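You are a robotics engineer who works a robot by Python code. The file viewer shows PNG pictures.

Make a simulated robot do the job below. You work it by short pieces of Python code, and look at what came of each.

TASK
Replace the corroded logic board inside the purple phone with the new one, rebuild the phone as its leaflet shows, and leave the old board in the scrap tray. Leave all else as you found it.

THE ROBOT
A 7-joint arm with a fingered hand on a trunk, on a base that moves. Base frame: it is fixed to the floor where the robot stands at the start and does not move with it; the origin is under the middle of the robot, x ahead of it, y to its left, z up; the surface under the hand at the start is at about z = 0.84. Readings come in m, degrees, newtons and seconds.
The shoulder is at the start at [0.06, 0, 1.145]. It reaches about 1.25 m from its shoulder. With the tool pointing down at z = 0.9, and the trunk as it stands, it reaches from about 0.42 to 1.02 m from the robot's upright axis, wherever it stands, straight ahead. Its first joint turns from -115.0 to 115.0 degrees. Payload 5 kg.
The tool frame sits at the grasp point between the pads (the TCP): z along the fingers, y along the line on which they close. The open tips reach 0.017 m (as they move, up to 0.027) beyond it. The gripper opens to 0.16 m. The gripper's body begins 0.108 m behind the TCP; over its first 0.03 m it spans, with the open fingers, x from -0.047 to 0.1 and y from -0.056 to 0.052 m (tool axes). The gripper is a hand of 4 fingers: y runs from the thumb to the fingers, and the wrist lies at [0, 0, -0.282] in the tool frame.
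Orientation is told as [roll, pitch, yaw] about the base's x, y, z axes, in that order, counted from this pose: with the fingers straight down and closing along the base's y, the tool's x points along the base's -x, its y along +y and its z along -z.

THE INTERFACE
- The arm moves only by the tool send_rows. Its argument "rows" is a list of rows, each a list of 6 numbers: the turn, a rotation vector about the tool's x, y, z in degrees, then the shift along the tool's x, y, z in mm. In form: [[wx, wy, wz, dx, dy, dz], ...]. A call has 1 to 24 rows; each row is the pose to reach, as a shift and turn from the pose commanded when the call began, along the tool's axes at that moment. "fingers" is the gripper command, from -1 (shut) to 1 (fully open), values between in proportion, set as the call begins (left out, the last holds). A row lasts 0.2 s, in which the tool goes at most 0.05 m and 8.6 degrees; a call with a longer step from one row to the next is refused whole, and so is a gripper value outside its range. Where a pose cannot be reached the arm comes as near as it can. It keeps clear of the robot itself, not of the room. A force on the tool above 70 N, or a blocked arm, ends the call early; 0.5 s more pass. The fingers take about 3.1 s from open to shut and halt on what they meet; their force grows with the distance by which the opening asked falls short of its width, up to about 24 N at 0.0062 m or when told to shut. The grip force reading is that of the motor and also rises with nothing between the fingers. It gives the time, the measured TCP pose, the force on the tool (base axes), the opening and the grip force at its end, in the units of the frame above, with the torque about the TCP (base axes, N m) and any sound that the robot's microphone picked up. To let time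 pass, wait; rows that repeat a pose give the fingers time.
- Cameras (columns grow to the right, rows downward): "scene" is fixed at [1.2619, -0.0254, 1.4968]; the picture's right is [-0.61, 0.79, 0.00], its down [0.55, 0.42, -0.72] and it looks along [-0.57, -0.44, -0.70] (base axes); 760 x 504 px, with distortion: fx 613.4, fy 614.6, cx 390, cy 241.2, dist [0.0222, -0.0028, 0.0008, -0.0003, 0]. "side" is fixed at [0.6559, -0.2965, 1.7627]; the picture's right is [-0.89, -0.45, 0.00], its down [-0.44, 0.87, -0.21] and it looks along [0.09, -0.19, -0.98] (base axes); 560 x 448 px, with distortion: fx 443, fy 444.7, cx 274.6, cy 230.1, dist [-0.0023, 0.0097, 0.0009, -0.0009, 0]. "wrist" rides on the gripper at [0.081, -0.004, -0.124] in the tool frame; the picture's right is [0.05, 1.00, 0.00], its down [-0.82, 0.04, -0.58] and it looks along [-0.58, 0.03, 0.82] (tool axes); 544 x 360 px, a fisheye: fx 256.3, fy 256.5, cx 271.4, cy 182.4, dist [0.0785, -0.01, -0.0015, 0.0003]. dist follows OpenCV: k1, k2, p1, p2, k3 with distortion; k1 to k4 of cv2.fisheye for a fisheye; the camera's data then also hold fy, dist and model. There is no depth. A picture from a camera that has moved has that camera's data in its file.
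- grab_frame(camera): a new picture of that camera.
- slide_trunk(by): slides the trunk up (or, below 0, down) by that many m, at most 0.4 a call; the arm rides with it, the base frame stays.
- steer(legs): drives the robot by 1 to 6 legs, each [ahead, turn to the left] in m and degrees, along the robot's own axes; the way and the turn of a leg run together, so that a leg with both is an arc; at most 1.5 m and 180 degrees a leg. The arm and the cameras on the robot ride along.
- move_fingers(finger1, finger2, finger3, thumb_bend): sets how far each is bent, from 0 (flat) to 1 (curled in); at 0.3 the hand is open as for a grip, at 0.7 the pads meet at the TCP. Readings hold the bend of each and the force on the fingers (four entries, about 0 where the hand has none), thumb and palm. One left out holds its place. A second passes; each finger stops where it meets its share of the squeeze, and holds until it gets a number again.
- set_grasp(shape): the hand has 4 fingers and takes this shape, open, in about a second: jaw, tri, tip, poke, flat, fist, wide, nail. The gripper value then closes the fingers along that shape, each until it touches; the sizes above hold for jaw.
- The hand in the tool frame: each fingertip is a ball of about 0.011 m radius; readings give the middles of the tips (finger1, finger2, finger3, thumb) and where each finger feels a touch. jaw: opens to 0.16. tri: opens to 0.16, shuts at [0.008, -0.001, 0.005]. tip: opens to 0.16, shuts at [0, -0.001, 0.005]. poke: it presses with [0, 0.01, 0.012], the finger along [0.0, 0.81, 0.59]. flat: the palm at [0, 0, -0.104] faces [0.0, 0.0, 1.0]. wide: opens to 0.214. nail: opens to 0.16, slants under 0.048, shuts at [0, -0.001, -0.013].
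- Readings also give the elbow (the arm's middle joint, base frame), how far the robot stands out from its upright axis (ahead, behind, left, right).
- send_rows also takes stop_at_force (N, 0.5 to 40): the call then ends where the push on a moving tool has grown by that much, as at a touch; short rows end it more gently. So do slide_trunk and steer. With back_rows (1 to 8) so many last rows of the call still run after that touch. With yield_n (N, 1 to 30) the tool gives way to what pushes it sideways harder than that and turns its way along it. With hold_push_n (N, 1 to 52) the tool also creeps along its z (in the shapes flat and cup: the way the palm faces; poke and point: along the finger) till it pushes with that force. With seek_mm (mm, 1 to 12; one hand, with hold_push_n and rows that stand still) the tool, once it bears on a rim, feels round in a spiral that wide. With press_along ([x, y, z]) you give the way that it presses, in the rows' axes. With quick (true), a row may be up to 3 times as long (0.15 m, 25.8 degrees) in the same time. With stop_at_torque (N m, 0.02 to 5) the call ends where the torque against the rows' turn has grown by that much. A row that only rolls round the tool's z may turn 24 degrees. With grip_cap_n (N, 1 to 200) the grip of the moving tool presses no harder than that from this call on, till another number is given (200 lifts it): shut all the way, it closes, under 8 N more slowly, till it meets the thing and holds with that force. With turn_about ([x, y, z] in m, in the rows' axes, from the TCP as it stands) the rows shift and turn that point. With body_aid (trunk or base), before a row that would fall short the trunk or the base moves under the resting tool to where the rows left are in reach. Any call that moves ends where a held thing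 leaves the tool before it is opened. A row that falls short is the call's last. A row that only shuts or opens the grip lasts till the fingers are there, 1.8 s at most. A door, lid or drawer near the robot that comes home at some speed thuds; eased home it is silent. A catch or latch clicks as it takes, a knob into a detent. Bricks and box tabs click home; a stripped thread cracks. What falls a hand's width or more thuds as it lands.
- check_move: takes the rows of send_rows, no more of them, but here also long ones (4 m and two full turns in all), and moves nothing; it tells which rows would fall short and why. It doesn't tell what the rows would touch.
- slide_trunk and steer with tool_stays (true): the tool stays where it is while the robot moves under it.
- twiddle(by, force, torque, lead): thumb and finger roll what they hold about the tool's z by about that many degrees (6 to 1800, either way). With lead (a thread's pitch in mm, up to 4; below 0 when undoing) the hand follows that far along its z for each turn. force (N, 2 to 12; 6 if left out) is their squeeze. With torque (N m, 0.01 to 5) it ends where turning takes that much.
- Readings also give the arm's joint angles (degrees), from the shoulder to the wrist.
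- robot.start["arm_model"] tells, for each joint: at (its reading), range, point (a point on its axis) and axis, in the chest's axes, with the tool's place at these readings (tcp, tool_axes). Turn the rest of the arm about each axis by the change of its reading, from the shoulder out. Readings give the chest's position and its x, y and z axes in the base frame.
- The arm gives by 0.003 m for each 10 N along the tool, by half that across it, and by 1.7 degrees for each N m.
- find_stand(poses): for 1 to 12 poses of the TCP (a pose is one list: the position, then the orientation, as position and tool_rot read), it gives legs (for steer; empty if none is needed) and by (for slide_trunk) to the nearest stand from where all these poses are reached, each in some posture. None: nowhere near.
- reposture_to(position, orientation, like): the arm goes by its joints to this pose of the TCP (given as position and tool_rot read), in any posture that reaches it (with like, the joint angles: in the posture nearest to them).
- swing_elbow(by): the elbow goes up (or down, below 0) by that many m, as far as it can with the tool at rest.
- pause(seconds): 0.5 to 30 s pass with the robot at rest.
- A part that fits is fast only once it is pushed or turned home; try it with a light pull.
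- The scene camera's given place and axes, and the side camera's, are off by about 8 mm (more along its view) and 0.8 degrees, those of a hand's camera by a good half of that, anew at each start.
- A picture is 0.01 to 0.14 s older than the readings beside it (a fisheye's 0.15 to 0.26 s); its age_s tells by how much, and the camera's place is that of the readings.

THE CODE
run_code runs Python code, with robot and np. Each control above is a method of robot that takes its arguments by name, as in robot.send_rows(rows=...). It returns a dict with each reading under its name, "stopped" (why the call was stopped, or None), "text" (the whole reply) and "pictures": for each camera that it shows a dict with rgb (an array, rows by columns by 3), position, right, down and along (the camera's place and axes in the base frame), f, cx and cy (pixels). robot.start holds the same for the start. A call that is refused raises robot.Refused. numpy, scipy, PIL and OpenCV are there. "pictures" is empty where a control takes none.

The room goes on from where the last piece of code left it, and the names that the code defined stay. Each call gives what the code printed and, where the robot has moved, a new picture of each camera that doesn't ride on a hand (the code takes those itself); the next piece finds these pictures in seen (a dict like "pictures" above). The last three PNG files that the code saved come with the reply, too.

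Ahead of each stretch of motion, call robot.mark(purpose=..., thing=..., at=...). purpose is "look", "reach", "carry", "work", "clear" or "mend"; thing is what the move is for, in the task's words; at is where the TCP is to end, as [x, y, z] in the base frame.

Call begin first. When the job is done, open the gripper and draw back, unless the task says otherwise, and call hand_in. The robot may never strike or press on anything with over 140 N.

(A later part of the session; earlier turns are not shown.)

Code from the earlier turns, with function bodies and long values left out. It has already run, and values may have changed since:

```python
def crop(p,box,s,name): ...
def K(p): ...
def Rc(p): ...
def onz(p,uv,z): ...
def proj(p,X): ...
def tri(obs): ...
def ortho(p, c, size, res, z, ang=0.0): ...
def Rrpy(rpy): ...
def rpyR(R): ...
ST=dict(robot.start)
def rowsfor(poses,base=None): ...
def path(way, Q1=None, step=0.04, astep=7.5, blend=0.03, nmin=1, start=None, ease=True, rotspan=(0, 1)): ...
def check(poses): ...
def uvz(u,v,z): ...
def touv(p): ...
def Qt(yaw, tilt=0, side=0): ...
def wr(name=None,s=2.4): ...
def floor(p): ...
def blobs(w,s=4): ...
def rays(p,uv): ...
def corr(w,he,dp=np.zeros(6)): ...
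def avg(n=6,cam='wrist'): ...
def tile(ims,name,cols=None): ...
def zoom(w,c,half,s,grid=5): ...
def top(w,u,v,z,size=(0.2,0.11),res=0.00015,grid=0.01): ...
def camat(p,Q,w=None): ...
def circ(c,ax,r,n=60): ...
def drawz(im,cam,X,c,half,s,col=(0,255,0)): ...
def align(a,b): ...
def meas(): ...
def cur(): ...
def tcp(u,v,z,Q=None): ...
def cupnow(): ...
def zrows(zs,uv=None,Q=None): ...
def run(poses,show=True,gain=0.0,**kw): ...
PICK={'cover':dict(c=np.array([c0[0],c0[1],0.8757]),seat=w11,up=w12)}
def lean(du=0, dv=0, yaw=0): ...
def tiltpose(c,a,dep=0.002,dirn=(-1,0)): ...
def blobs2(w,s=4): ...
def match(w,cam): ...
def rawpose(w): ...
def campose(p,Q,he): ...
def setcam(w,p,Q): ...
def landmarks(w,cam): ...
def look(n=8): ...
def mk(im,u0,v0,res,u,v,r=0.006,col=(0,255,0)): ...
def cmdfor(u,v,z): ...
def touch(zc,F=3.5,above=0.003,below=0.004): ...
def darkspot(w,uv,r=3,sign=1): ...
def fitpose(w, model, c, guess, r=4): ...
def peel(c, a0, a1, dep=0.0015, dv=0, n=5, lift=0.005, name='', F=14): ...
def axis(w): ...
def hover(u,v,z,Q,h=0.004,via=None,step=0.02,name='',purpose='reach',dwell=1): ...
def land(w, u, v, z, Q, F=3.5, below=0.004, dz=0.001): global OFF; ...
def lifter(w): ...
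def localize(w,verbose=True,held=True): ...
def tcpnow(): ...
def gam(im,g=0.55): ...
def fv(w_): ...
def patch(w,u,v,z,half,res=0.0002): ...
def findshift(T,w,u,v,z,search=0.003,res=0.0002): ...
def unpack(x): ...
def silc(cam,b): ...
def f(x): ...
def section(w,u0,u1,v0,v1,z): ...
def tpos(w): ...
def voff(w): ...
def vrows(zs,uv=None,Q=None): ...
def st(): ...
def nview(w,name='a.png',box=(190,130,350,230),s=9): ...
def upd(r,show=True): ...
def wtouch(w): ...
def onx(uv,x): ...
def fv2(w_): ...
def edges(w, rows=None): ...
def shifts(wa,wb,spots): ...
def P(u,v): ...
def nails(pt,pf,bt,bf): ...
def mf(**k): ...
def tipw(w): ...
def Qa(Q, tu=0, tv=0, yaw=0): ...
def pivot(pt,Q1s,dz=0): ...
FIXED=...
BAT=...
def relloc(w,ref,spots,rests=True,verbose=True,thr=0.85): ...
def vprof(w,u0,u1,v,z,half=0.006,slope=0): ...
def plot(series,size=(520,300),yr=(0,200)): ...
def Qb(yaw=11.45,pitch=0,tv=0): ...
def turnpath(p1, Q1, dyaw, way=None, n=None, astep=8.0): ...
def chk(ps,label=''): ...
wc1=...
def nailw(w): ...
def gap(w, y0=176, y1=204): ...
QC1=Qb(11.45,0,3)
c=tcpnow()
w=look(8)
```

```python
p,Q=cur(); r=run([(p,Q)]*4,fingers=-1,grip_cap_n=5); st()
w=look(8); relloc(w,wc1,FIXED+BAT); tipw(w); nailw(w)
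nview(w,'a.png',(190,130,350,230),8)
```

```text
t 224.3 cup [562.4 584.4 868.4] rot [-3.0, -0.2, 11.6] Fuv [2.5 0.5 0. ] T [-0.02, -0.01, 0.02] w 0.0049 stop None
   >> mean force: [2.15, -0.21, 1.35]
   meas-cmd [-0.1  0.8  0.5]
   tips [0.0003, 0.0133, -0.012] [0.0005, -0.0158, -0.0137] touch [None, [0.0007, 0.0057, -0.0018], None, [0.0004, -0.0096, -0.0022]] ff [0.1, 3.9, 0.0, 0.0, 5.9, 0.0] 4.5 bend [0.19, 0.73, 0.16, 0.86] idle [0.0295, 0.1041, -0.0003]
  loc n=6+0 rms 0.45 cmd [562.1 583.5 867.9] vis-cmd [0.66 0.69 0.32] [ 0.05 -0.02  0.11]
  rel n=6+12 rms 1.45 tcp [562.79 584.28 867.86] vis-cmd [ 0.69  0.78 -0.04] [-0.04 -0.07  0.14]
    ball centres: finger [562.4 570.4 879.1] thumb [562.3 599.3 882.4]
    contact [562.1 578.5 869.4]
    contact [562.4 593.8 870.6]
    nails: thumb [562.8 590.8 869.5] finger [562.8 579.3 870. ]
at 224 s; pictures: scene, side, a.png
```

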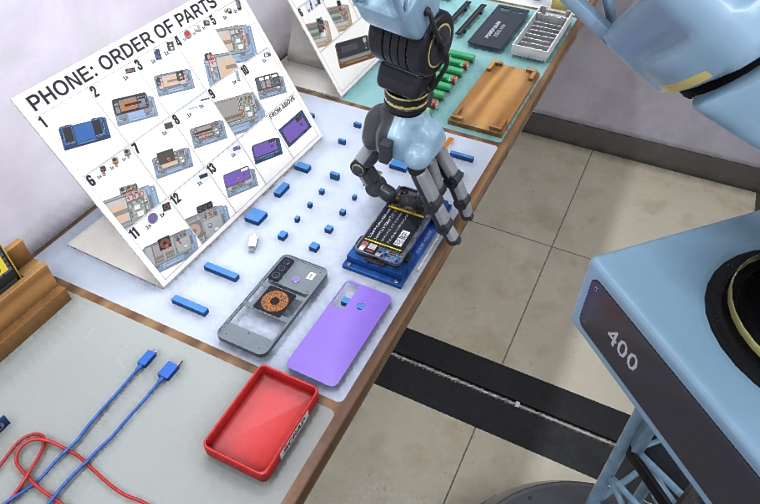

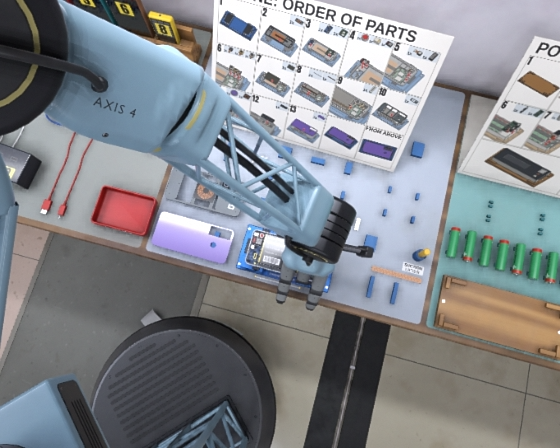

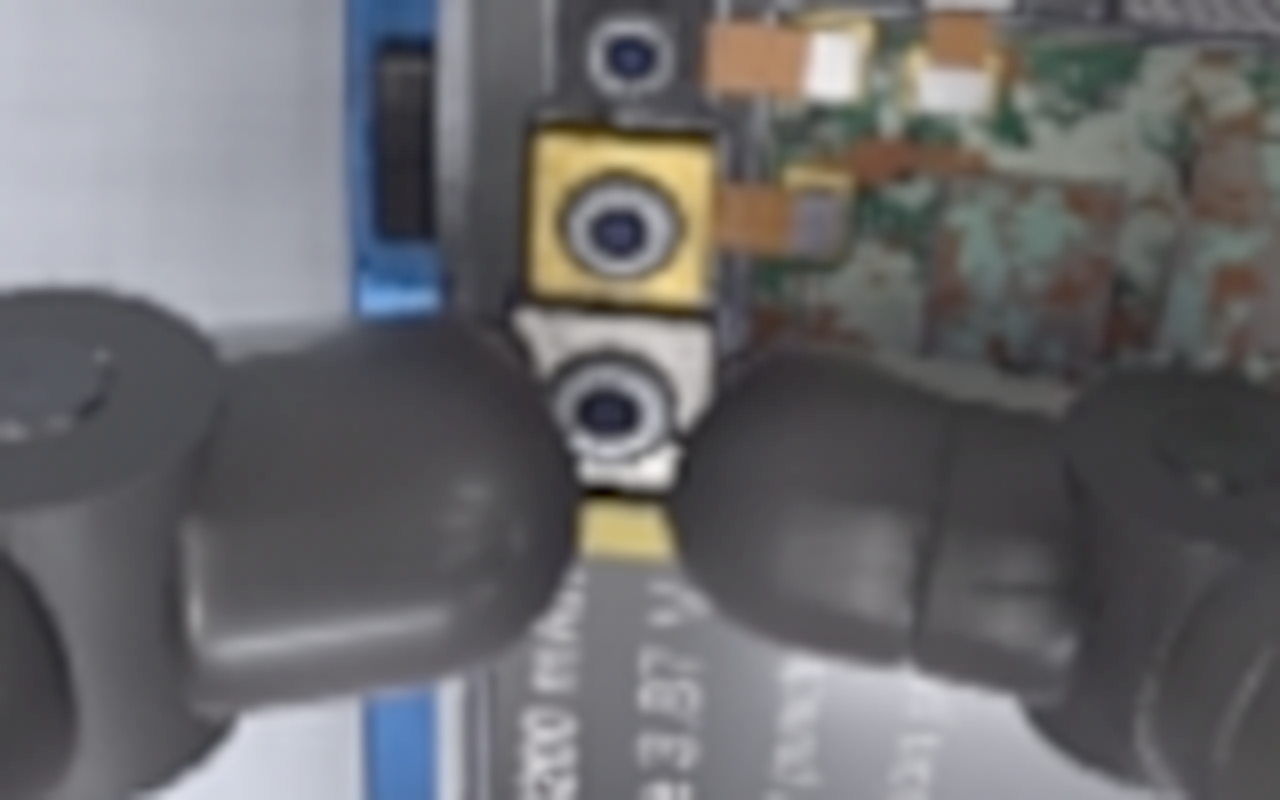

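```python
PICK['big']={'seat':w,'cmd':cur(),'touch':ST['touch'],'tips':ST['fingertips'],'hover':wc1}
c=tcpnow(); robot.mark(purpose='work',thing='big rear camera',at=list(uvz(c[0],c[1],0.878)))
r=run(vrows(c[2]+np.array([0.0006,0.0013,0.002,0.003,0.004,0.005,0.007,0.010,0.010])),grip_cap_n=7); st()
w=look(8); relloc(w,wc1,FIXED+BAT); tipw(w); nailw(w)
nview(w,'a.png',(190,130,350,230),8)
```

```text
t 226.2 cup [563.8 582.6 879.2] rot [-3.0, -0.1, 11.6] Fuv [-1.  -0.1  0. ] T [0.01, 0.02, -0.02] w 0.0045 stop None
   >> heard: pop
   meas-cmd [ 1.7 -0.9  1.3]
   tips [-0.0005, 0.0115, -0.0118] [0.0005, -0.0158, -0.0137] touch [None, [0.0005, 0.0051, -0.0018], None, [0.0015, -0.0079, -0.0028]] ff [0.0, 5.4, 0.0, 0.1, 5.3, 0.0] 7.6 bend [0.27, 0.73, 0.19, 0.86] idle [0.0296, 0.0951, 0.0036]
  loc n=7+0 rms 0.95 cmd [562.1 583.5 877.9] vis-cmd [-0.15  0.67 -1.2 ] [-0.04 -0.01  0.06]
  rel n=7+13 rms 2.23 tcp [561.88 584.19 876.61] vis-cmd [-0.22  0.69 -1.29] [-0.08 -0.01  0.09]
    ball centres: finger [562.4 572.1 887.8] thumb [561.4 599.2 891.1]
    contact [561.4 579.  878.1]
    contact [560.4 591.9 879.8]
    nails: thumb [561.9 590.7 878.3] finger [561.9 581.  878.8]
at 226 s; pictures: scene, side, a.png
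```

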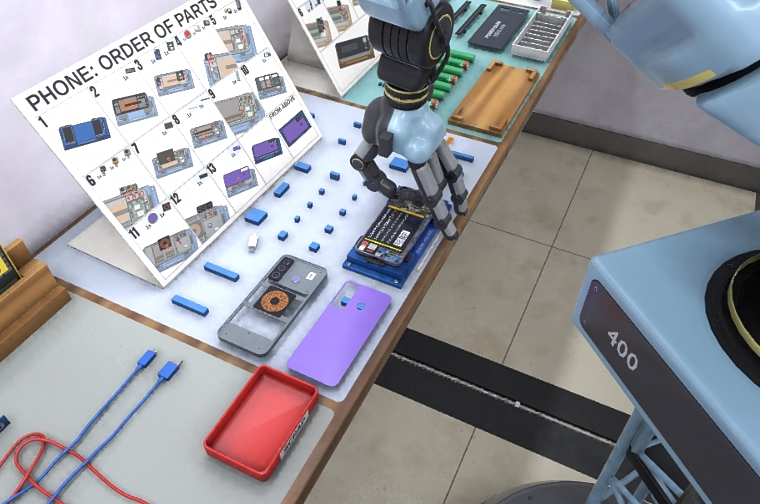

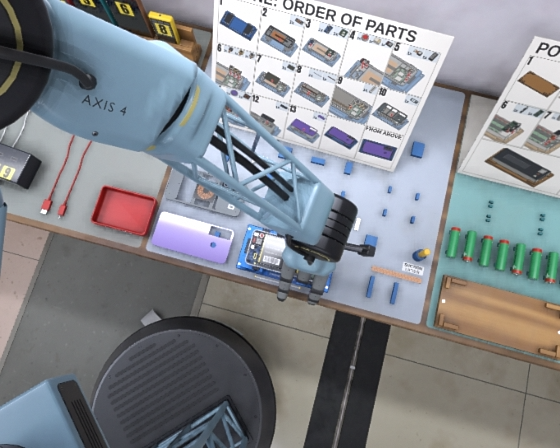

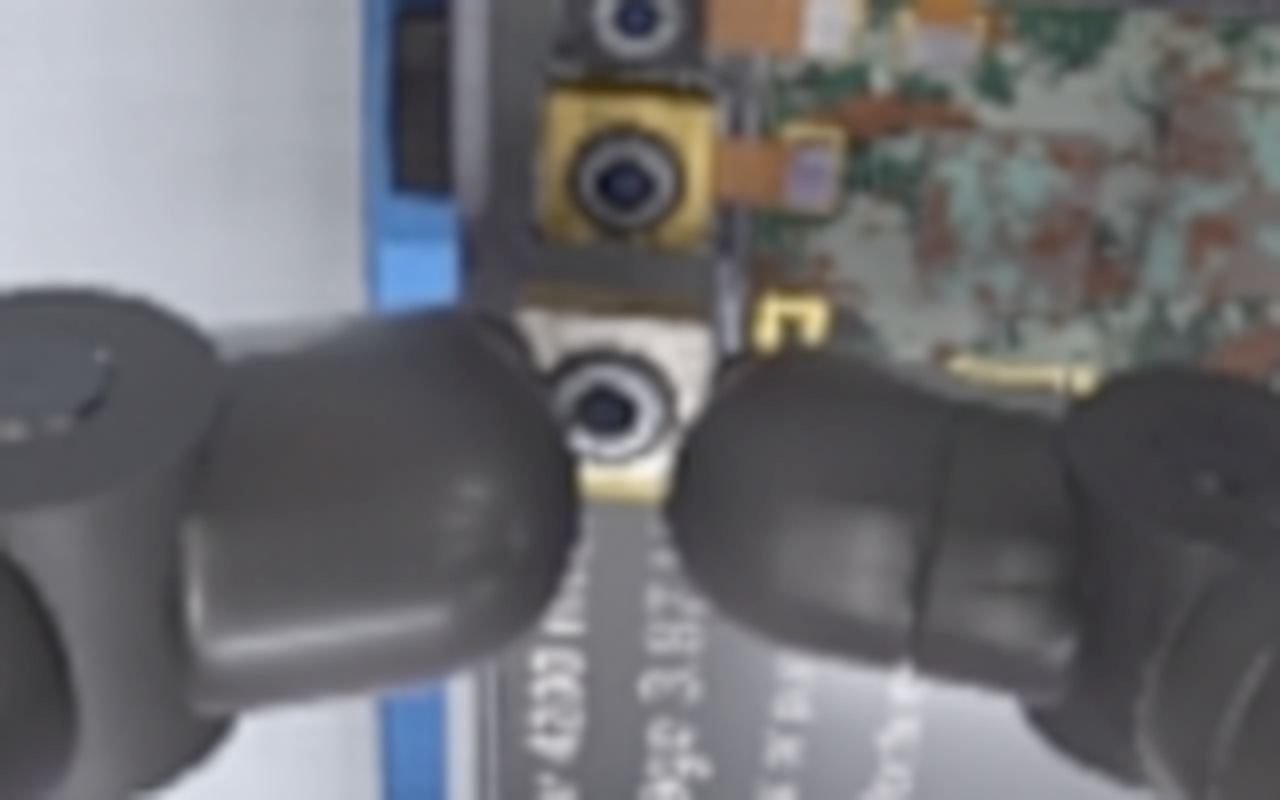

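```python
PICK['big']['up']=w
def setdown(name,key,u,v,z0,Q,zup=0.888,F=2.2,zmin=0.838):
    c=tcpnow(); robot.mark(purpose='carry',thing=name,at=list(uvz(u,v,z0-0.005)))
    run(path([uvz(c[0],c[1],zup),uvz(u,v,zup-0.004),uvz(u,v,z0)],Q,step=0.025,blend=0.018))
    r=run(vrows(np.arange(z0-0.001,zmin,-0.0009),(u,v),Q),stop_at_force=F); st()
    w=look(8); tipw(w); PICK[key].update(rest=w,restcmd=cur(),resttips=ST['fingertips']); return w
w=setdown('big rear camera','big',0.482,0.521,0.850,QC1)
nview(w,'a.png',(190,130,350,230),8)
```

```text
t 228.5 cup [482.7 521.5 850.7] rot [-3.0, -0.2, 11.5] Fuv [-0.4 -1.   0. ] T [0.02, 0.01, -0.01] w 0.0045 stop None
   meas-cmd [0.7 0.5 0.7]
t 231.1 cup [481.9 521.1 842.9] rot [-3.0, -0.2, 11.6] Fuv [-0.3 -0.7 -0.2] T [-0.02, 0.01, 0.07] w 0.005 stop stopped in row 11: the force on the tool changed by as much as was asked; the commanded pose now lies on the row's line, as far along as the tool got
   >> stopped in row 11: the force on the tool changed by as much as was asked; the commanded pose now lies on the row's line, as far along as the tool got
   tips [-0.0005, 0.0115, -0.0118] [0.0005, -0.0158, -0.0137] touch [None, [0.0005, 0.0048, -0.0027], None, [0.0011, -0.0069, -0.0017]] ff [0.0, 5.8, 0.0, 0.0, 5.8, 0.0] 7.3 bend [0.27, 0.74, 0.19, 0.86] idle [0.0296, 0.0951, 0.0036]
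  loc n=5+0 rms 0.77 cmd [482.  521.  842.9] vis-cmd [-0.33  1.39  0.02] [-0.    0.03  0.15]
    ball centres: finger [482.1 510.3 854.1] thumb [481.2 537.4 857.4]
    contact [481.2 517.5 845.4]
    contact [480.6 529.2 845. ]
at 231 s; pictures: scene, side, a.png
```

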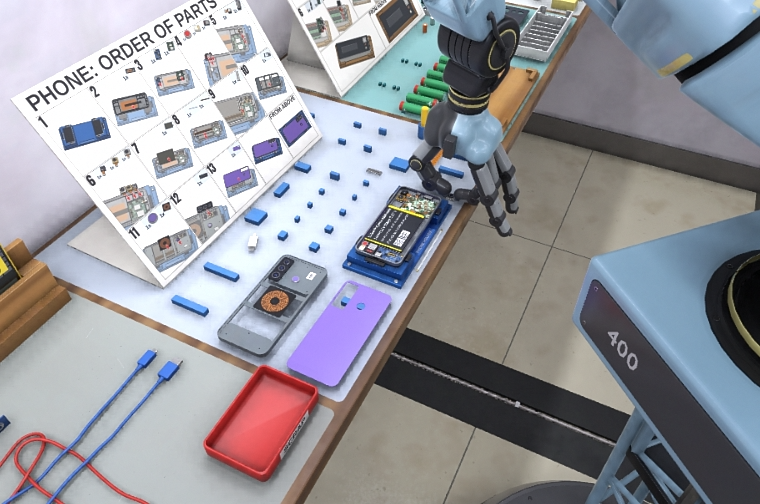

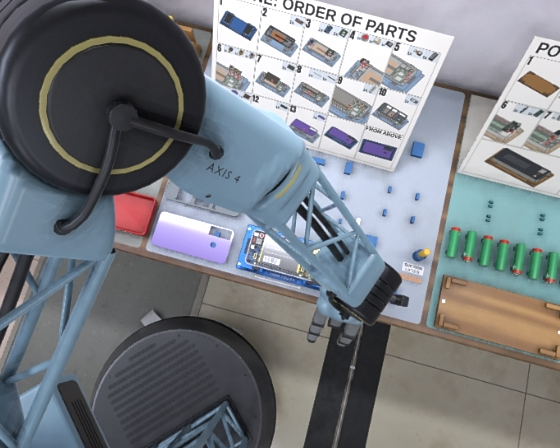

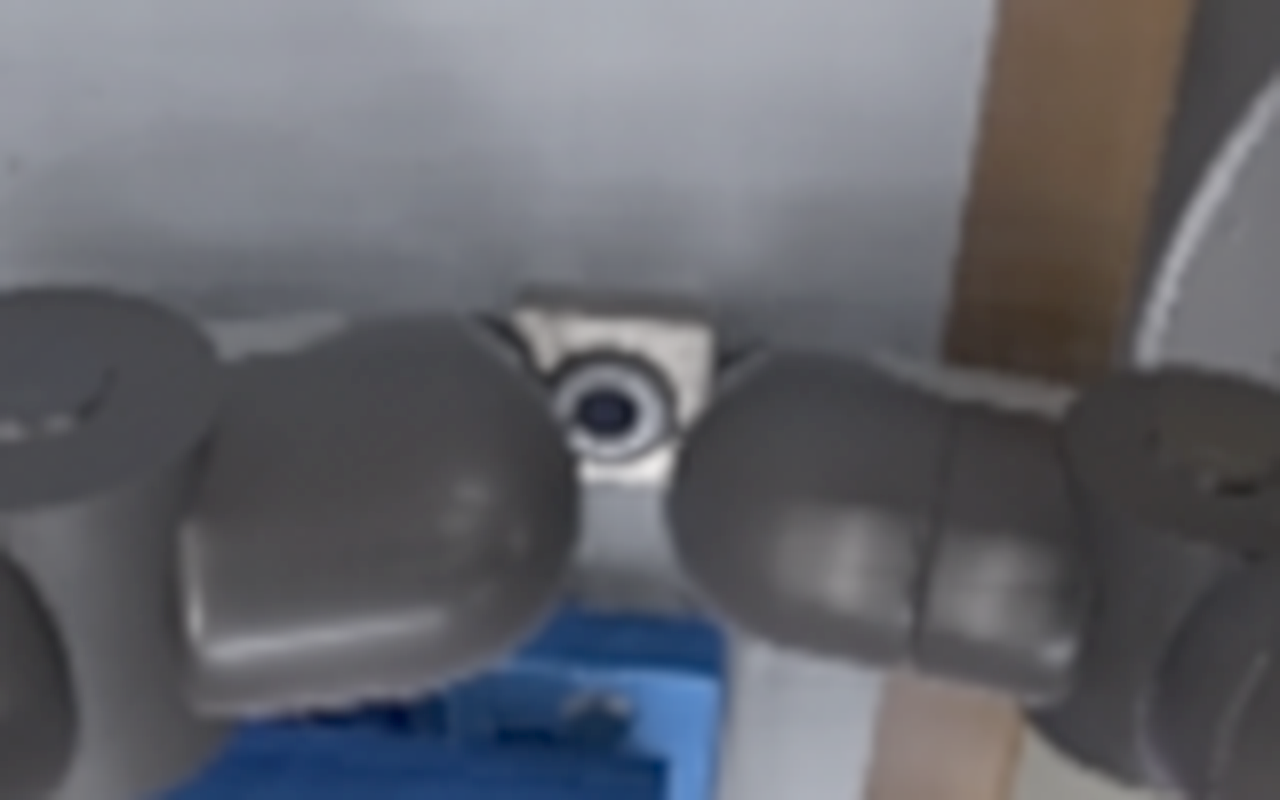

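```python
def letgo(name,key,ask,dz=0.012):
    c=tcpnow(); robot.mark(purpose='clear',thing=name,at=list(uvz(c[0],c[1],c[2]+dz)))
    run(vrows(c[2]+np.array([0.0002,0.0004,0.002,0.006,dz,dz])),fingers=fv(ask),grip_cap_n=200)
    w=look(8); PICK[key]['left']=w; return w
def goto(name,u,v,z,Q,ref,spots,h=0.0055,zup=0.885,off=(0.0003,0.0008,0.0015),purpose='reach',**kw):
    c=tcpnow(); g=np.array([u,v,z])-off; robot.mark(purpose=purpose,thing=name,at=list(uvz(u,v,z)))
    ps=path([uvz(c[0],c[1],max(zup-0.003,c[2])),uvz(g[0],g[1],zup),uvz(g[0],g[1],g[2]+h)],Q,step=0.025,blend=0.015); run(ps+ps[-1:],**kw)
    w=look(8); 
    if ref is not None: relloc(w,ref,spots)
    return w
def lower(w,u,v,zmin,F=2.5,dz=0.0007,**kw):
    o=voff(w); r=run(vrows(np.arange(tcpnow()[2]-dz,zmin,-dz),(u-o[0],v-o[1])),stop_at_force=F,**kw); st(); return r
w=letgo('big rear camera','big',0.0085); nview(w,'b.png',(190,110,350,230),5)
w=goto('middle rear camera',0.5483,0.5836,0.868,QC1,wc1,FIXED+BAT); st(); nailw(w); PICK['mid']={'hover':w}
nview(w,'c.png',(190,110,350,230),5)
lower(w,0.5483,0.5833,0.862)
w=look(8); relloc(w,wc1,FIXED+BAT); tipw(w); nailw(w)
nview(w,'a.png',(190,130,350,230),8)
```

```text
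t 232.7 cup [482.6 520.2 853.2] rot [-3.0, -0.1, 11.5] Fuv [ 0.2  0.9 -1.2] T [0.0, 0.04, 0.01] w 0.0077 stop None
   meas-cmd [ 0.6 -0.8 -1.7]
  loc n=5+0 rms 0.38 cmd [482.  521.  854.9] vis-cmd [ 0.85 -0.58 -0.34] [0.03 0.07 0.02]
t 234.8 cup [548.1 582.3 870.5] rot [-3.0, -0.1, 11.6] Fuv [ 0.7 -0.7  1. ] T [-0.01, -0.01, 0.0] w 0.0077 stop None
   meas-cmd [ 0.1 -0.5 -1.5]
  loc n=5+0 rms 0.72 cmd [548.  582.8 872. ] vis-cmd [-0.15  0.47 -0.9 ] [ 0.18 -0.04  0.12]
  rel n=5+10 rms 1.87 tcp [548.04 583.19 871.06] vis-cmd [ 0.04  0.39 -0.94] [0.12 0.06 0.05]
   tips [0.0001, 0.0151, -0.0108] [-0.0003, -0.0172, -0.0145] touch None ff [0.0, 0.0, 0.0, 0.0, 0.1, 0.0] 0.0 bend [0.02, 0.73, 0.01, 0.59] idle [0.0294, 0.1237, -0.0129]
    nails: thumb [548.1 591.1 872.8] finger [548.  576.4 873.1]
t 237.3 cup [548.5 583.3 868.2] rot [-3.0, -0.1, 11.6] Fuv [-0.7  0.5  1.9] T [-0.02, 0.01, 0.0] w 0.0085 stop stopped in row 10: the force on the tool changed by as much as was asked; the commanded pose now lies on the row's line, as far along as the tool got
   >> stopped in row 10: the force on the tool changed by as much as was asked; the commanded pose now lies on the row's line, as far along as the tool got
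   tips [-0.0005, 0.0145, -0.0111] [-0.0003, -0.0172, -0.0145] touch [None, None, None, [0.0039, -0.0125, -0.0016]] ff [0.0, 0.0, 0.0, 0.0, 1.9, 0.1] 0.1 bend [0.02, 0.73, 0.01, 0.59] idle [0.0294, 0.1237, -0.0129]
  loc n=4+0 rms 0.52 cmd [548.3 582.9 868.2] vis-cmd [ 0.49  1.55 -0.57] [-0.02 -0.02  0.08]
  rel n=5+11 rms 2.03 tcp [549.19 584.53 867.44] vis-cmd [ 0.94  1.62 -0.76] [-0.05  0.08  0.04]
    ball centres: finger [549.7 569.5 877.8] thumb [549.5 600.9 882.8]
    contact [545.3 596.9 869.7]
    nails: thumb [549.2 592.4 869.2] finger [549.2 578.3 869.5]
at 237 s; pictures: scene, side, b.png, c.png, a.png
```

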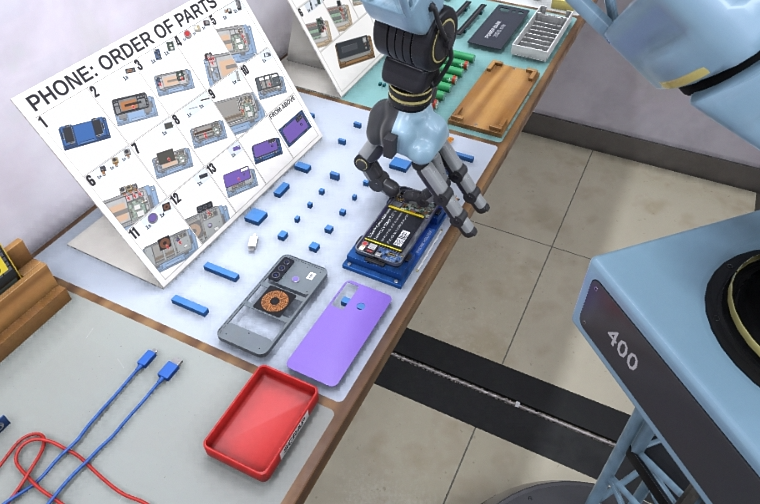

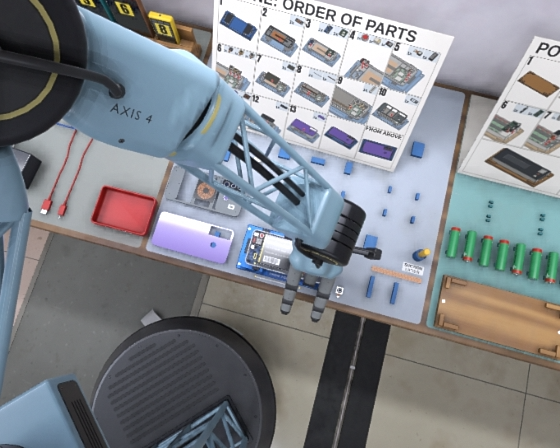

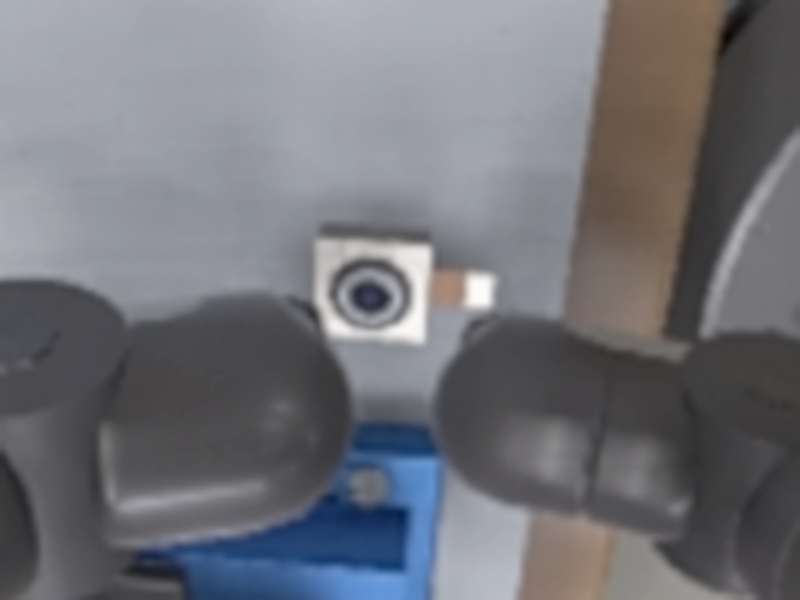

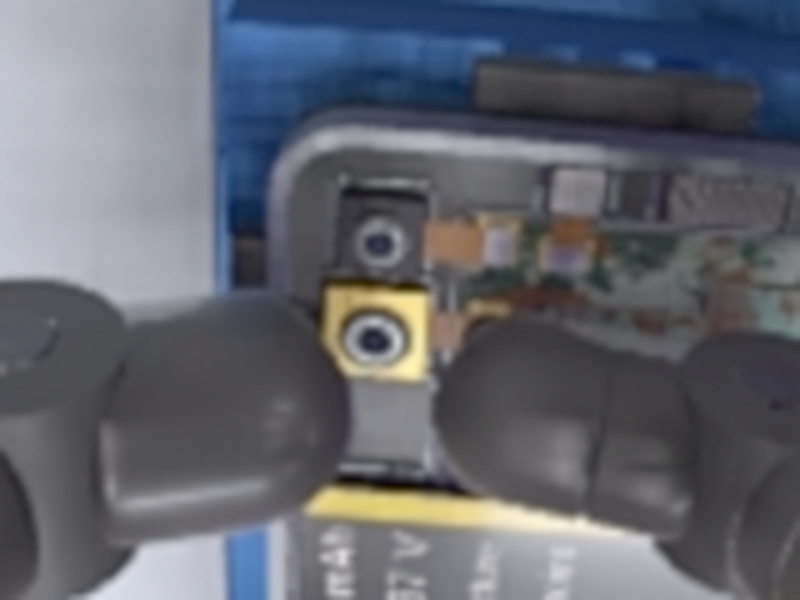

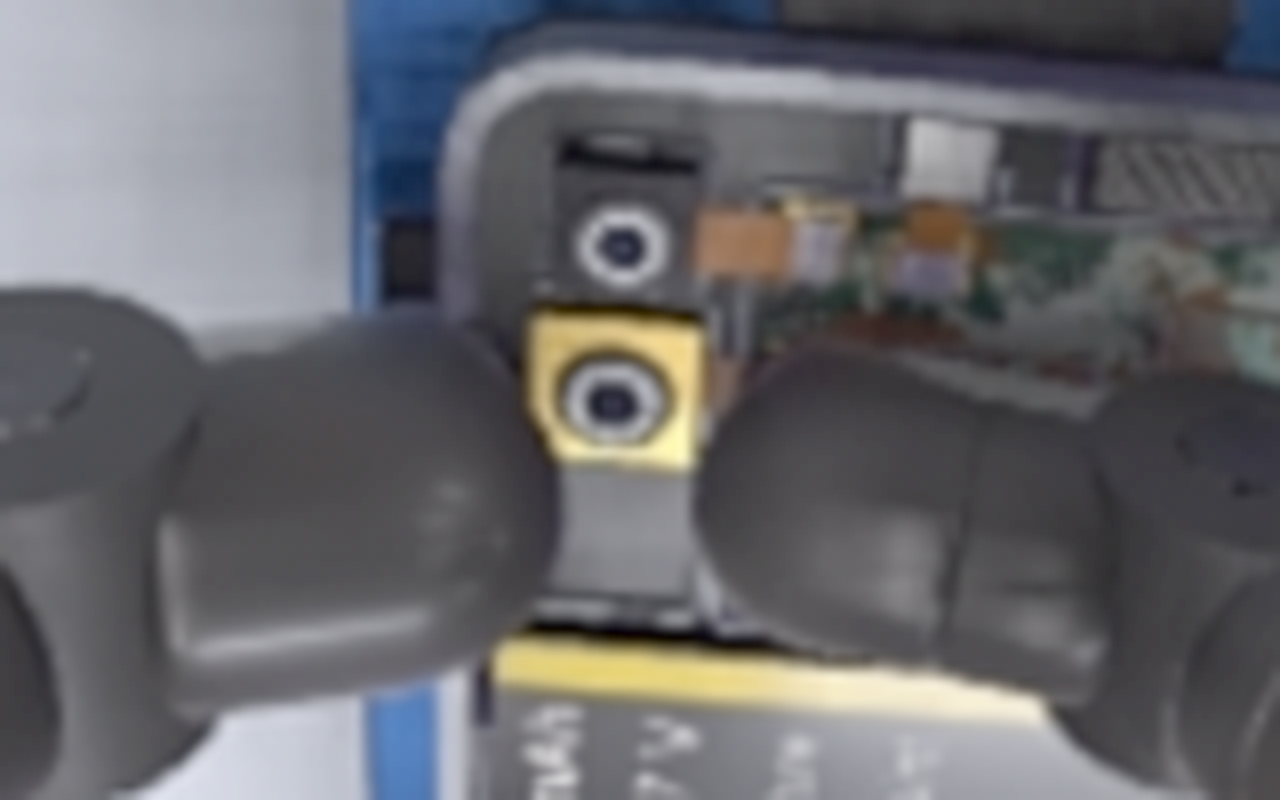

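```python
def pinch(ref,spots,cap=5,n=4,shift=(0,0,0)):
    p,Q=cur(); p=p+uvz(*shift)-uvz(0,0,0); r=run([(p,Q)]*n,fingers=-1,grip_cap_n=cap); st()
    w=look(8)
    if ref is not None: relloc(w,ref,spots)
    tipw(w); return w
def pull(name,key,ref,spots,cap=7,h=0.010):
    c=tcpnow(); robot.mark(purpose='work',thing=name,at=list(uvz(c[0],c[1],c[2]+h)))
    r=run(vrows(c[2]+np.array([0.0006,0.0013,0.002,0.003,0.004,0.005,0.007,h,h])),grip_cap_n=cap); st()
    w=look(8)
    if ref is not None: relloc(w,ref,spots)
    tipw(w); PICK[key]['up']=w; return w
w=pinch(wc1,FIXED+BAT,shift=(0,-0.0004,0)); nview(w,'b.png',(190,130,350,230),6)
if min(ST['finger forces'][1],ST['finger forces'][4])>2.5 and not ST['stopped']:
    PICK['mid'].update(seat=w,cmd=cur(),touch=ST['touch'],tips=ST['fingertips'])
    w=pull('middle rear camera','mid',wc1,FIXED+BAT); nview(w,'a.png',(190,130,350,230),6)
```

```text
t 238.8 cup [549.2 582.7 868.3] rot [-3.1, -0.2, 11.5] Fuv [0.4 0.9 3.3] T [-0.06, -0.03, -0.02] w 0.0019 stop None
   >> mean force: [1.03, -0.53, 3.01]
   meas-cmd [ 0.8  0.1 -0.9]
   tips [-0.0003, 0.0108, -0.0118] [0.0001, -0.0151, -0.013] touch [None, [0.002, 0.004, -0.001], None, [0.0008, -0.0082, -0.0017]] ff [0.0, 5.0, 0.0, 0.0, 7.2, 0.0] 4.6 bend [0.16, 0.74, 0.18, 0.6] idle [0.0307, 0.108, -0.002]
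  loc n=3+0 rms 0.26 cmd [548.3 582.5 868.2] vis-cmd [0.18 1.15 0.41] [-0.02 -0.05  0.13]
  rel n=5+11 rms 1.71 tcp [548.87 583.82 868.19] vis-cmd [ 0.61  1.32 -0.01] [-0.12 -0.04  0.13]
    ball centres: finger [549.1 572.4 879.4] thumb [548.8 598.2 882. ]
    contact [546.9 579.8 869. ]
    contact [548.1 591.9 870.3]
t 240.0 cup [548.4 584.  869.4] rot [-3.0, -0.2, 11.6] Fuv [0.6 4.1 0.4] T [-0.01, 0.01, -0.04] w 0.0002 stop stopped in row 4: the held thing left the tool; the commanded pose is now the measured one
   >> stopped in row 4: the held thing left the tool; the commanded pose is now the measured one
   tips [0.0, 0.0064, -0.0133] [0.0001, -0.0125, -0.0143] touch None ff [0.1, 0.0, 0.1, 0.0, 0.0, 0.1] 6.8 bend [0.27, 0.76, 0.27, 0.85] idle [0.0306, 0.0952, 0.0052]
  loc n=5+0 rms 1.01 cmd [548.4 584.  869.4] vis-cmd [ 0.08  1.19 -0.67] [0.   0.13 0.01]
  rel n=5+12 rms 1.38 tcp [548.86 585.18 868.65] vis-cmd [ 0.48  1.2  -0.75] [ 0.01  0.21 -0.08]
    ball centres: finger [548.9 578.1 881.6] thumb [548.8 596.9 883.6]
at 240 s; pictures: scene, side, b.png, a.png
```

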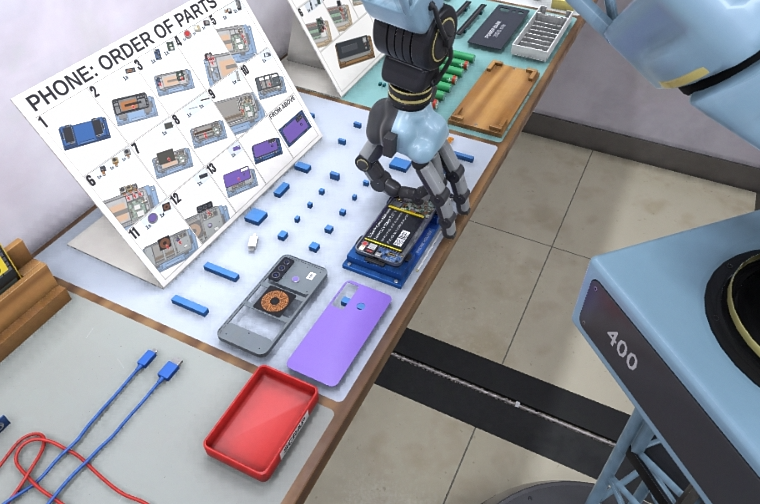

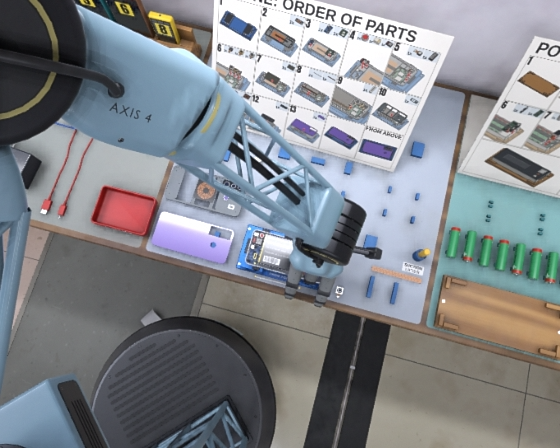

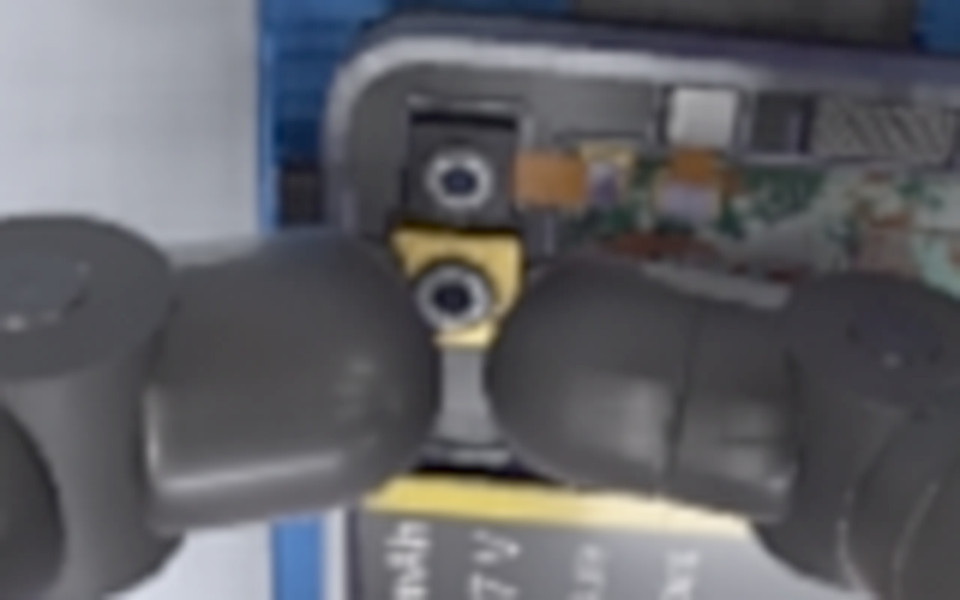

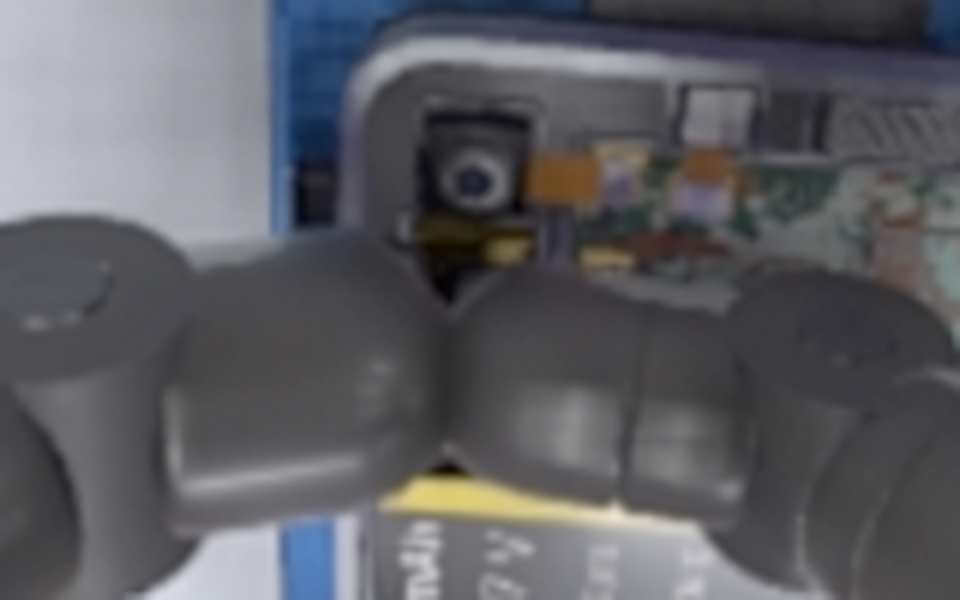

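```python
robot.mark(purpose='mend',thing='middle rear camera',at=list(uvz(0.5483,0.5836,0.868)))
QC2=Qb(11.45,0,5)
run([(uvz(0.5478,0.583,0.8708),QC1),(uvz(0.5476,0.5826,0.8712),QC2),(uvz(0.5476,0.5826,0.8712),QC2)],fingers=fv(0.0075),grip_cap_n=200); st()
w=look(6); relloc(w,wc1,FIXED+BAT); nailw(w)
lower(w,0.548,0.5828,0.862,F=2.5)
w=look(8); relloc(w,wc1,FIXED+BAT); tipw(w); nailw(w)
nview(w,'a.png',(190,130,350,230),8)
```

```text
t 241.2 cup [548.8 581.  871.5] rot [-5.0, 0.2, 11.4] Fuv [0.5 0.8 0. ] T [0.0, -0.04, 0.02] w 0.0074 stop None
   meas-cmd [ 1.2 -1.6  0.3]
   tips [0.0, 0.0145, -0.0128] [0.0005, -0.017, -0.0137] touch None ff [0.1, 0.0, 0.1, 0.0, 0.0, 0.0] 0.0 bend [0.02, 0.73, 0.01, 0.59] idle [0.0306, 0.1241, -0.0137]
  loc n=5+0 rms 0.87 cmd [547.6 582.6 871.2] vis-cmd [-0.51 -0.62 -0.52] [-0.04  0.29  0.07]
  rel n=5+11 rms 1.62 tcp [547.18 582.03 870.68] vis-cmd [-0.42 -0.57 -0.52] [-0.01  0.34  0.06]
    nails: thumb [547.2 589.7 872.6] finger [547.2 575.7 872.5]
t 243.0 cup [549.4 583.2 867.2] rot [-5.0, 0.2, 11.5] Fuv [1.1 1.  1.2] T [-0.01, 0.01, 0.08] w 0.0077 stop stopped in row 7: the force on the tool changed by as much as was asked; the commanded pose now lies on the row's line, as far along as the tool got
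   >> stopped in row 7: the force on the tool changed by as much as was asked; the commanded pose now lies on the row's line, as far along as the tool got
   tips [0.0, 0.0145, -0.0128] [0.0005, -0.017, -0.0137] touch [None, None, None, [-0.0002, -0.0142, -0.0013]] ff [0.0, 0.1, 0.1, 0.0, 1.6, 0.0] 0.0 bend [0.02, 0.73, 0.01, 0.59] idle [0.0306, 0.1241, -0.0137]
  loc n=5+0 rms 0.64 cmd [548.4 583.4 867.2] vis-cmd [0.21 0.26 0.4 ] [-0.04  0.3   0.12]
  rel n=5+11 rms 1.86 tcp [548.81 583.66 867.54] vis-cmd [0.39 0.29 0.34] [-0.03  0.35  0.07]
    ball centres: finger [548.9 568.1 879. ] thumb [548.4 599.4 882.7]
    contact [549.  597.7 870.1]
    nails: thumb [548.8 591.3 869.5] finger [548.8 577.4 869.4]
at 243 s; pictures: scene, side, a.png
```

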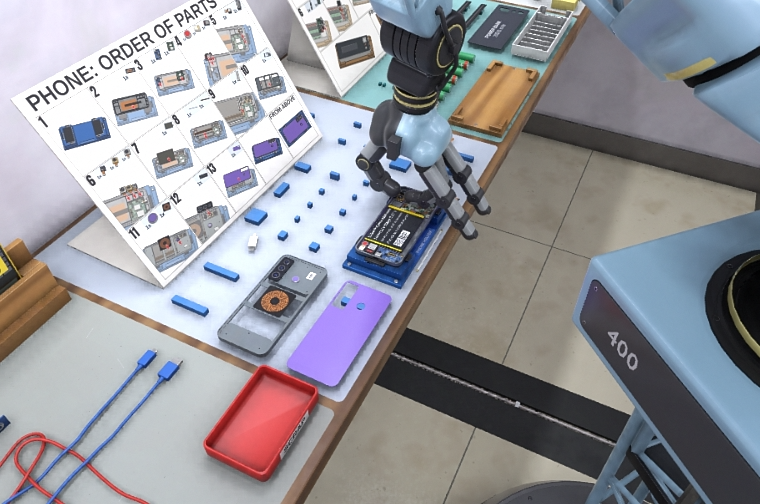

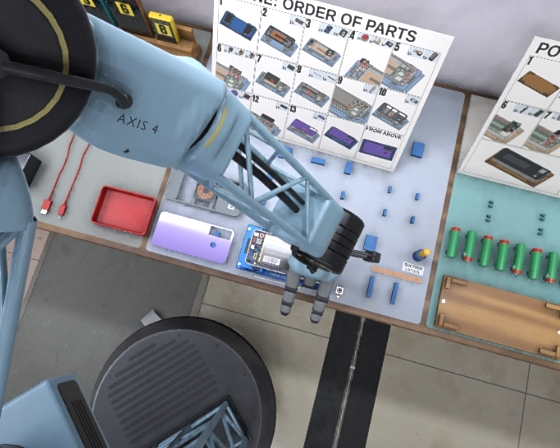

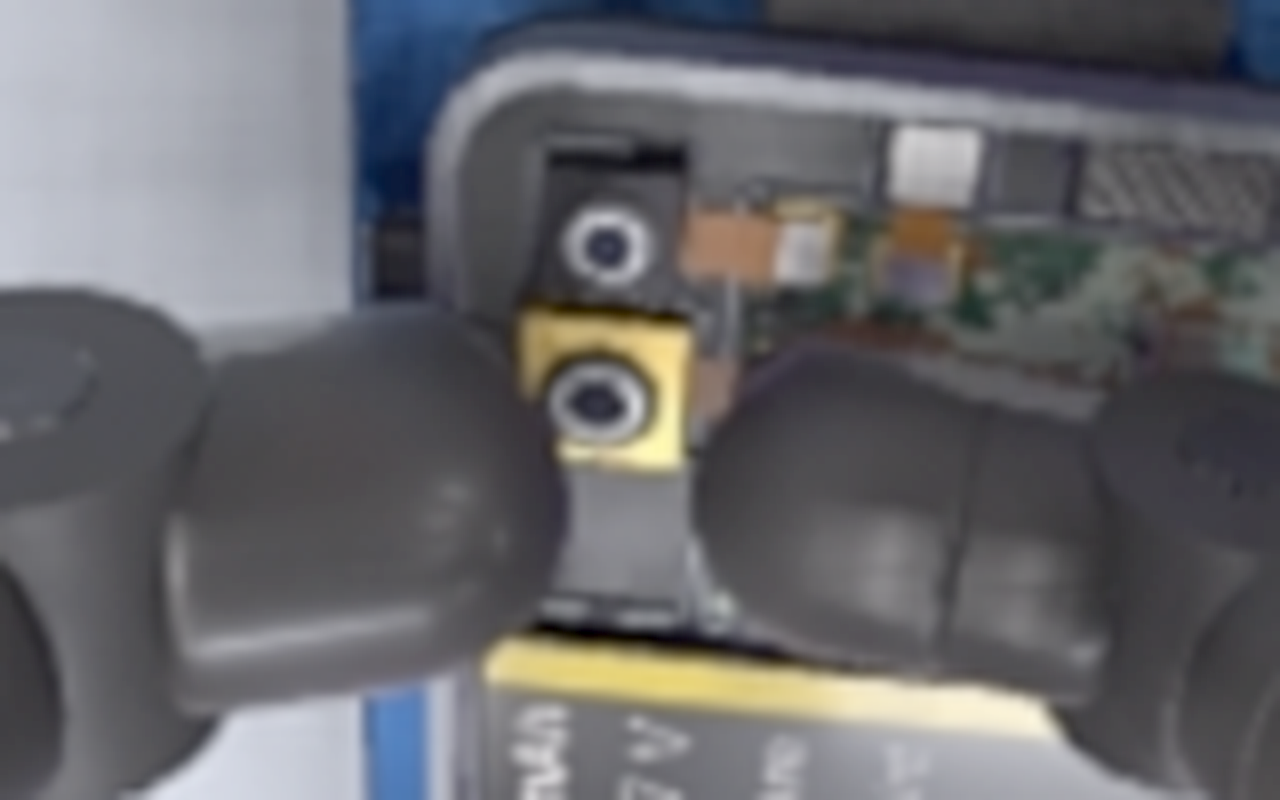

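```python
w=pinch(wc1,FIXED+BAT,cap=11,n=4); nview(w,'a.png',(190,130,350,230),8)
```

```text
t 244.5 cup [549.3 583.2 867.7] rot [-5.1, 0.2, 11.5] Fuv [0.5 0.5 3. ] T [-0.06, 0.0, 0.02] w 0.0019 stop None
   >> mean force: [0.52, -0.72, 2.76]
   meas-cmd [ 0.8 -0.2 -0.4]
   tips [0.0001, 0.0117, -0.011] [0.0003, -0.0144, -0.0144] touch [None, [0.0025, 0.0044, -0.0007], None, [0.001, -0.0077, -0.002]] ff [0.0, 9.9, 0.1, 0.0, 11.6, 0.0] 11.3 bend [0.18, 0.74, 0.17, 0.6] idle [0.0295, 0.1064, -0.0014]
  loc n=5+0 rms 0.68 cmd [548.4 583.4 867.2] vis-cmd [0.02 0.43 0.85] [-0.06  0.26  0.13]
  rel n=5+11 rms 1.51 tcp [548.76 583.8  868.02] vis-cmd [0.34 0.43 0.82] [-0.07  0.43  0.06]
    ball centres: finger [548.7 571.2 878. ] thumb [548.6 596.9 883.6]
    contact [546.3 579.4 868.4]
    contact [547.8 591.3 870.7]
at 245 s; pictures: scene, side, a.png
```

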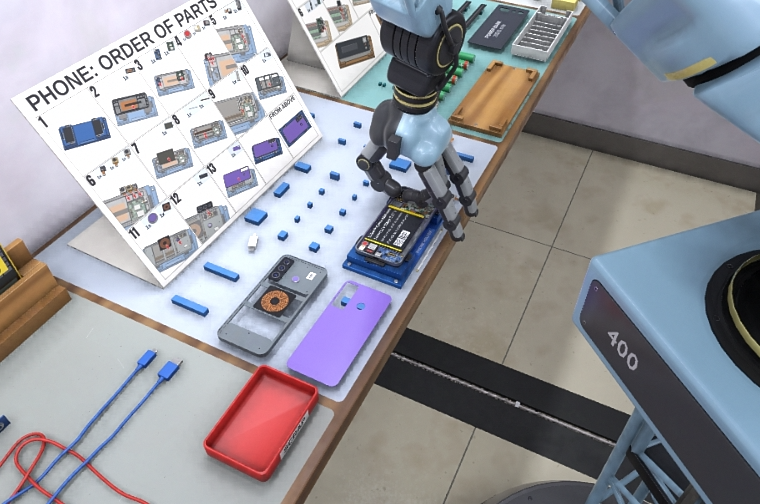

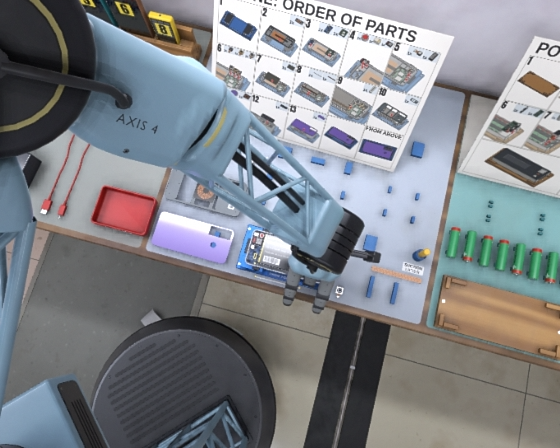

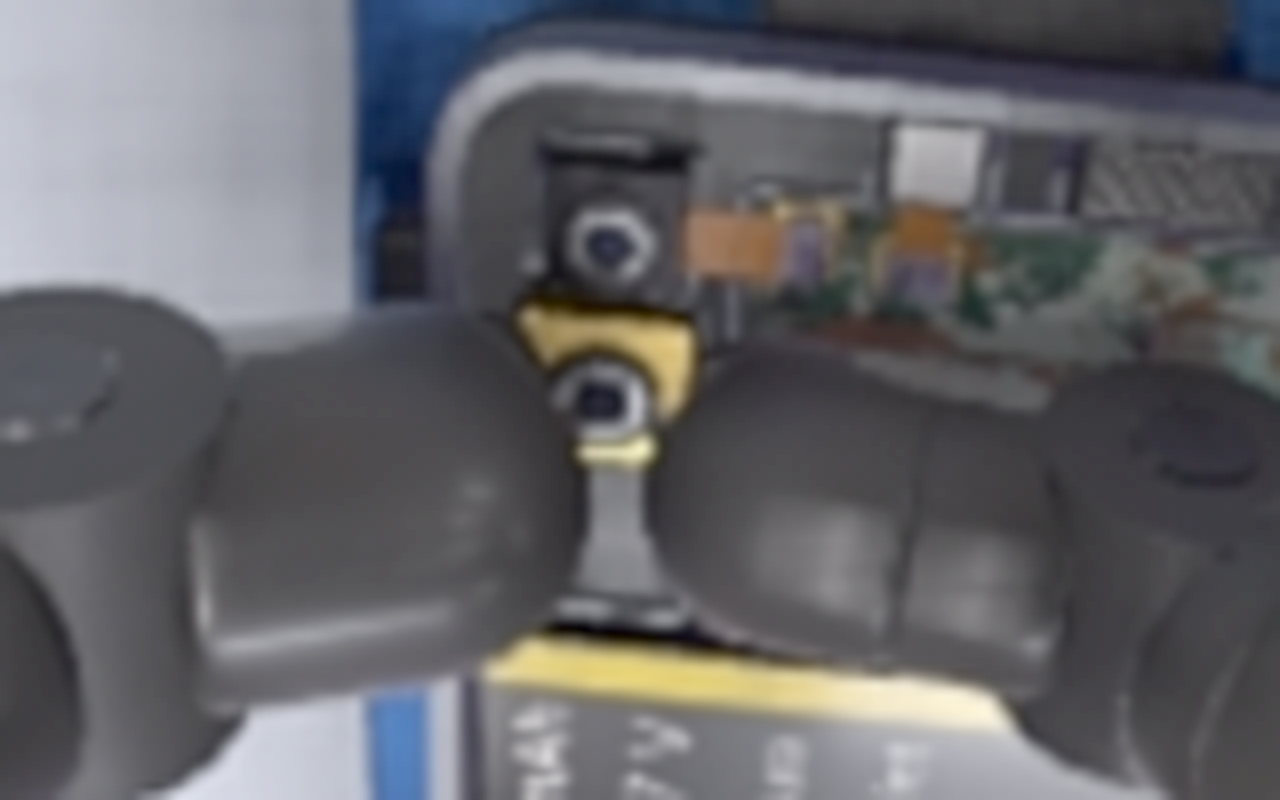

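```python
PICK['mid'].update(seat=w,cmd=cur(),touch=ST['touch'],tips=ST['fingertips'])
def pull2(name,key,ref,spots,dv=-0.0009,du=0,h=0.010,**kw):
    c=tcpnow(); Q=cur()[1]; robot.mark(purpose='work',thing=name,at=list(uvz(c[0],c[1],c[2]+h)))
    zs=[0.0006,0.0012,0.0018,0.0025,0.0033,0.0043,0.0055,0.0075,h,h]; f=[0.4,0.8,1,1,1,1,0.7,0.4,0,0]
    r=run([(uvz(c[0]+du*k,c[1]+dv*k,c[2]+z),Q) for z,k in zip(zs,f)],**kw); st()
    w=look(8)
    if ref is not None: relloc(w,ref,spots)
    tipw(w); PICK[key]['up']=w; return w
w=pull2('middle rear camera','mid',wc1,FIXED+BAT); nview(w,'a.png',(190,130,350,230),8)
```

```text
t 246.7 cup [549.9 583.6 878.3] rot [-5.0, 0.2, 11.4] Fuv [-0.5  0.3 -0.7] T [0.01, 0.02, 0.03] w 0.001 stop None
   >> heard: pop
   meas-cmd [1.5 0.2 1.1]
   tips [0.0001, 0.0117, -0.011] [0.0003, -0.0144, -0.0144] touch [None, [0.0013, 0.003, -0.0014], None, [0.0019, -0.0065, -0.0021]] ff [0.0, 9.0, 0.1, 0.1, 8.9, 0.0] 10.8 bend [0.28, 0.74, 0.25, 0.6] idle [0.0305, 0.0939, 0.004]
  loc n=6+0 rms 0.64 cmd [548.4 583.4 877.2] vis-cmd [ 0.6  -0.38 -0.7 ] [-0.08  0.27  0.1 ]
  rel n=6+14 rms 1.29 tcp [549.27 583.02 876.36] vis-cmd [ 0.85 -0.36 -0.84] [-0.11  0.29  0.09]
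    ball centres: finger [549.2 570.4 886.3] thumb [549.1 596.1 892. ]
    contact [548.  579.9 877.5]
    contact [547.4 589.3 879. ]
at 247 s; pictures: scene, side, a.png
```

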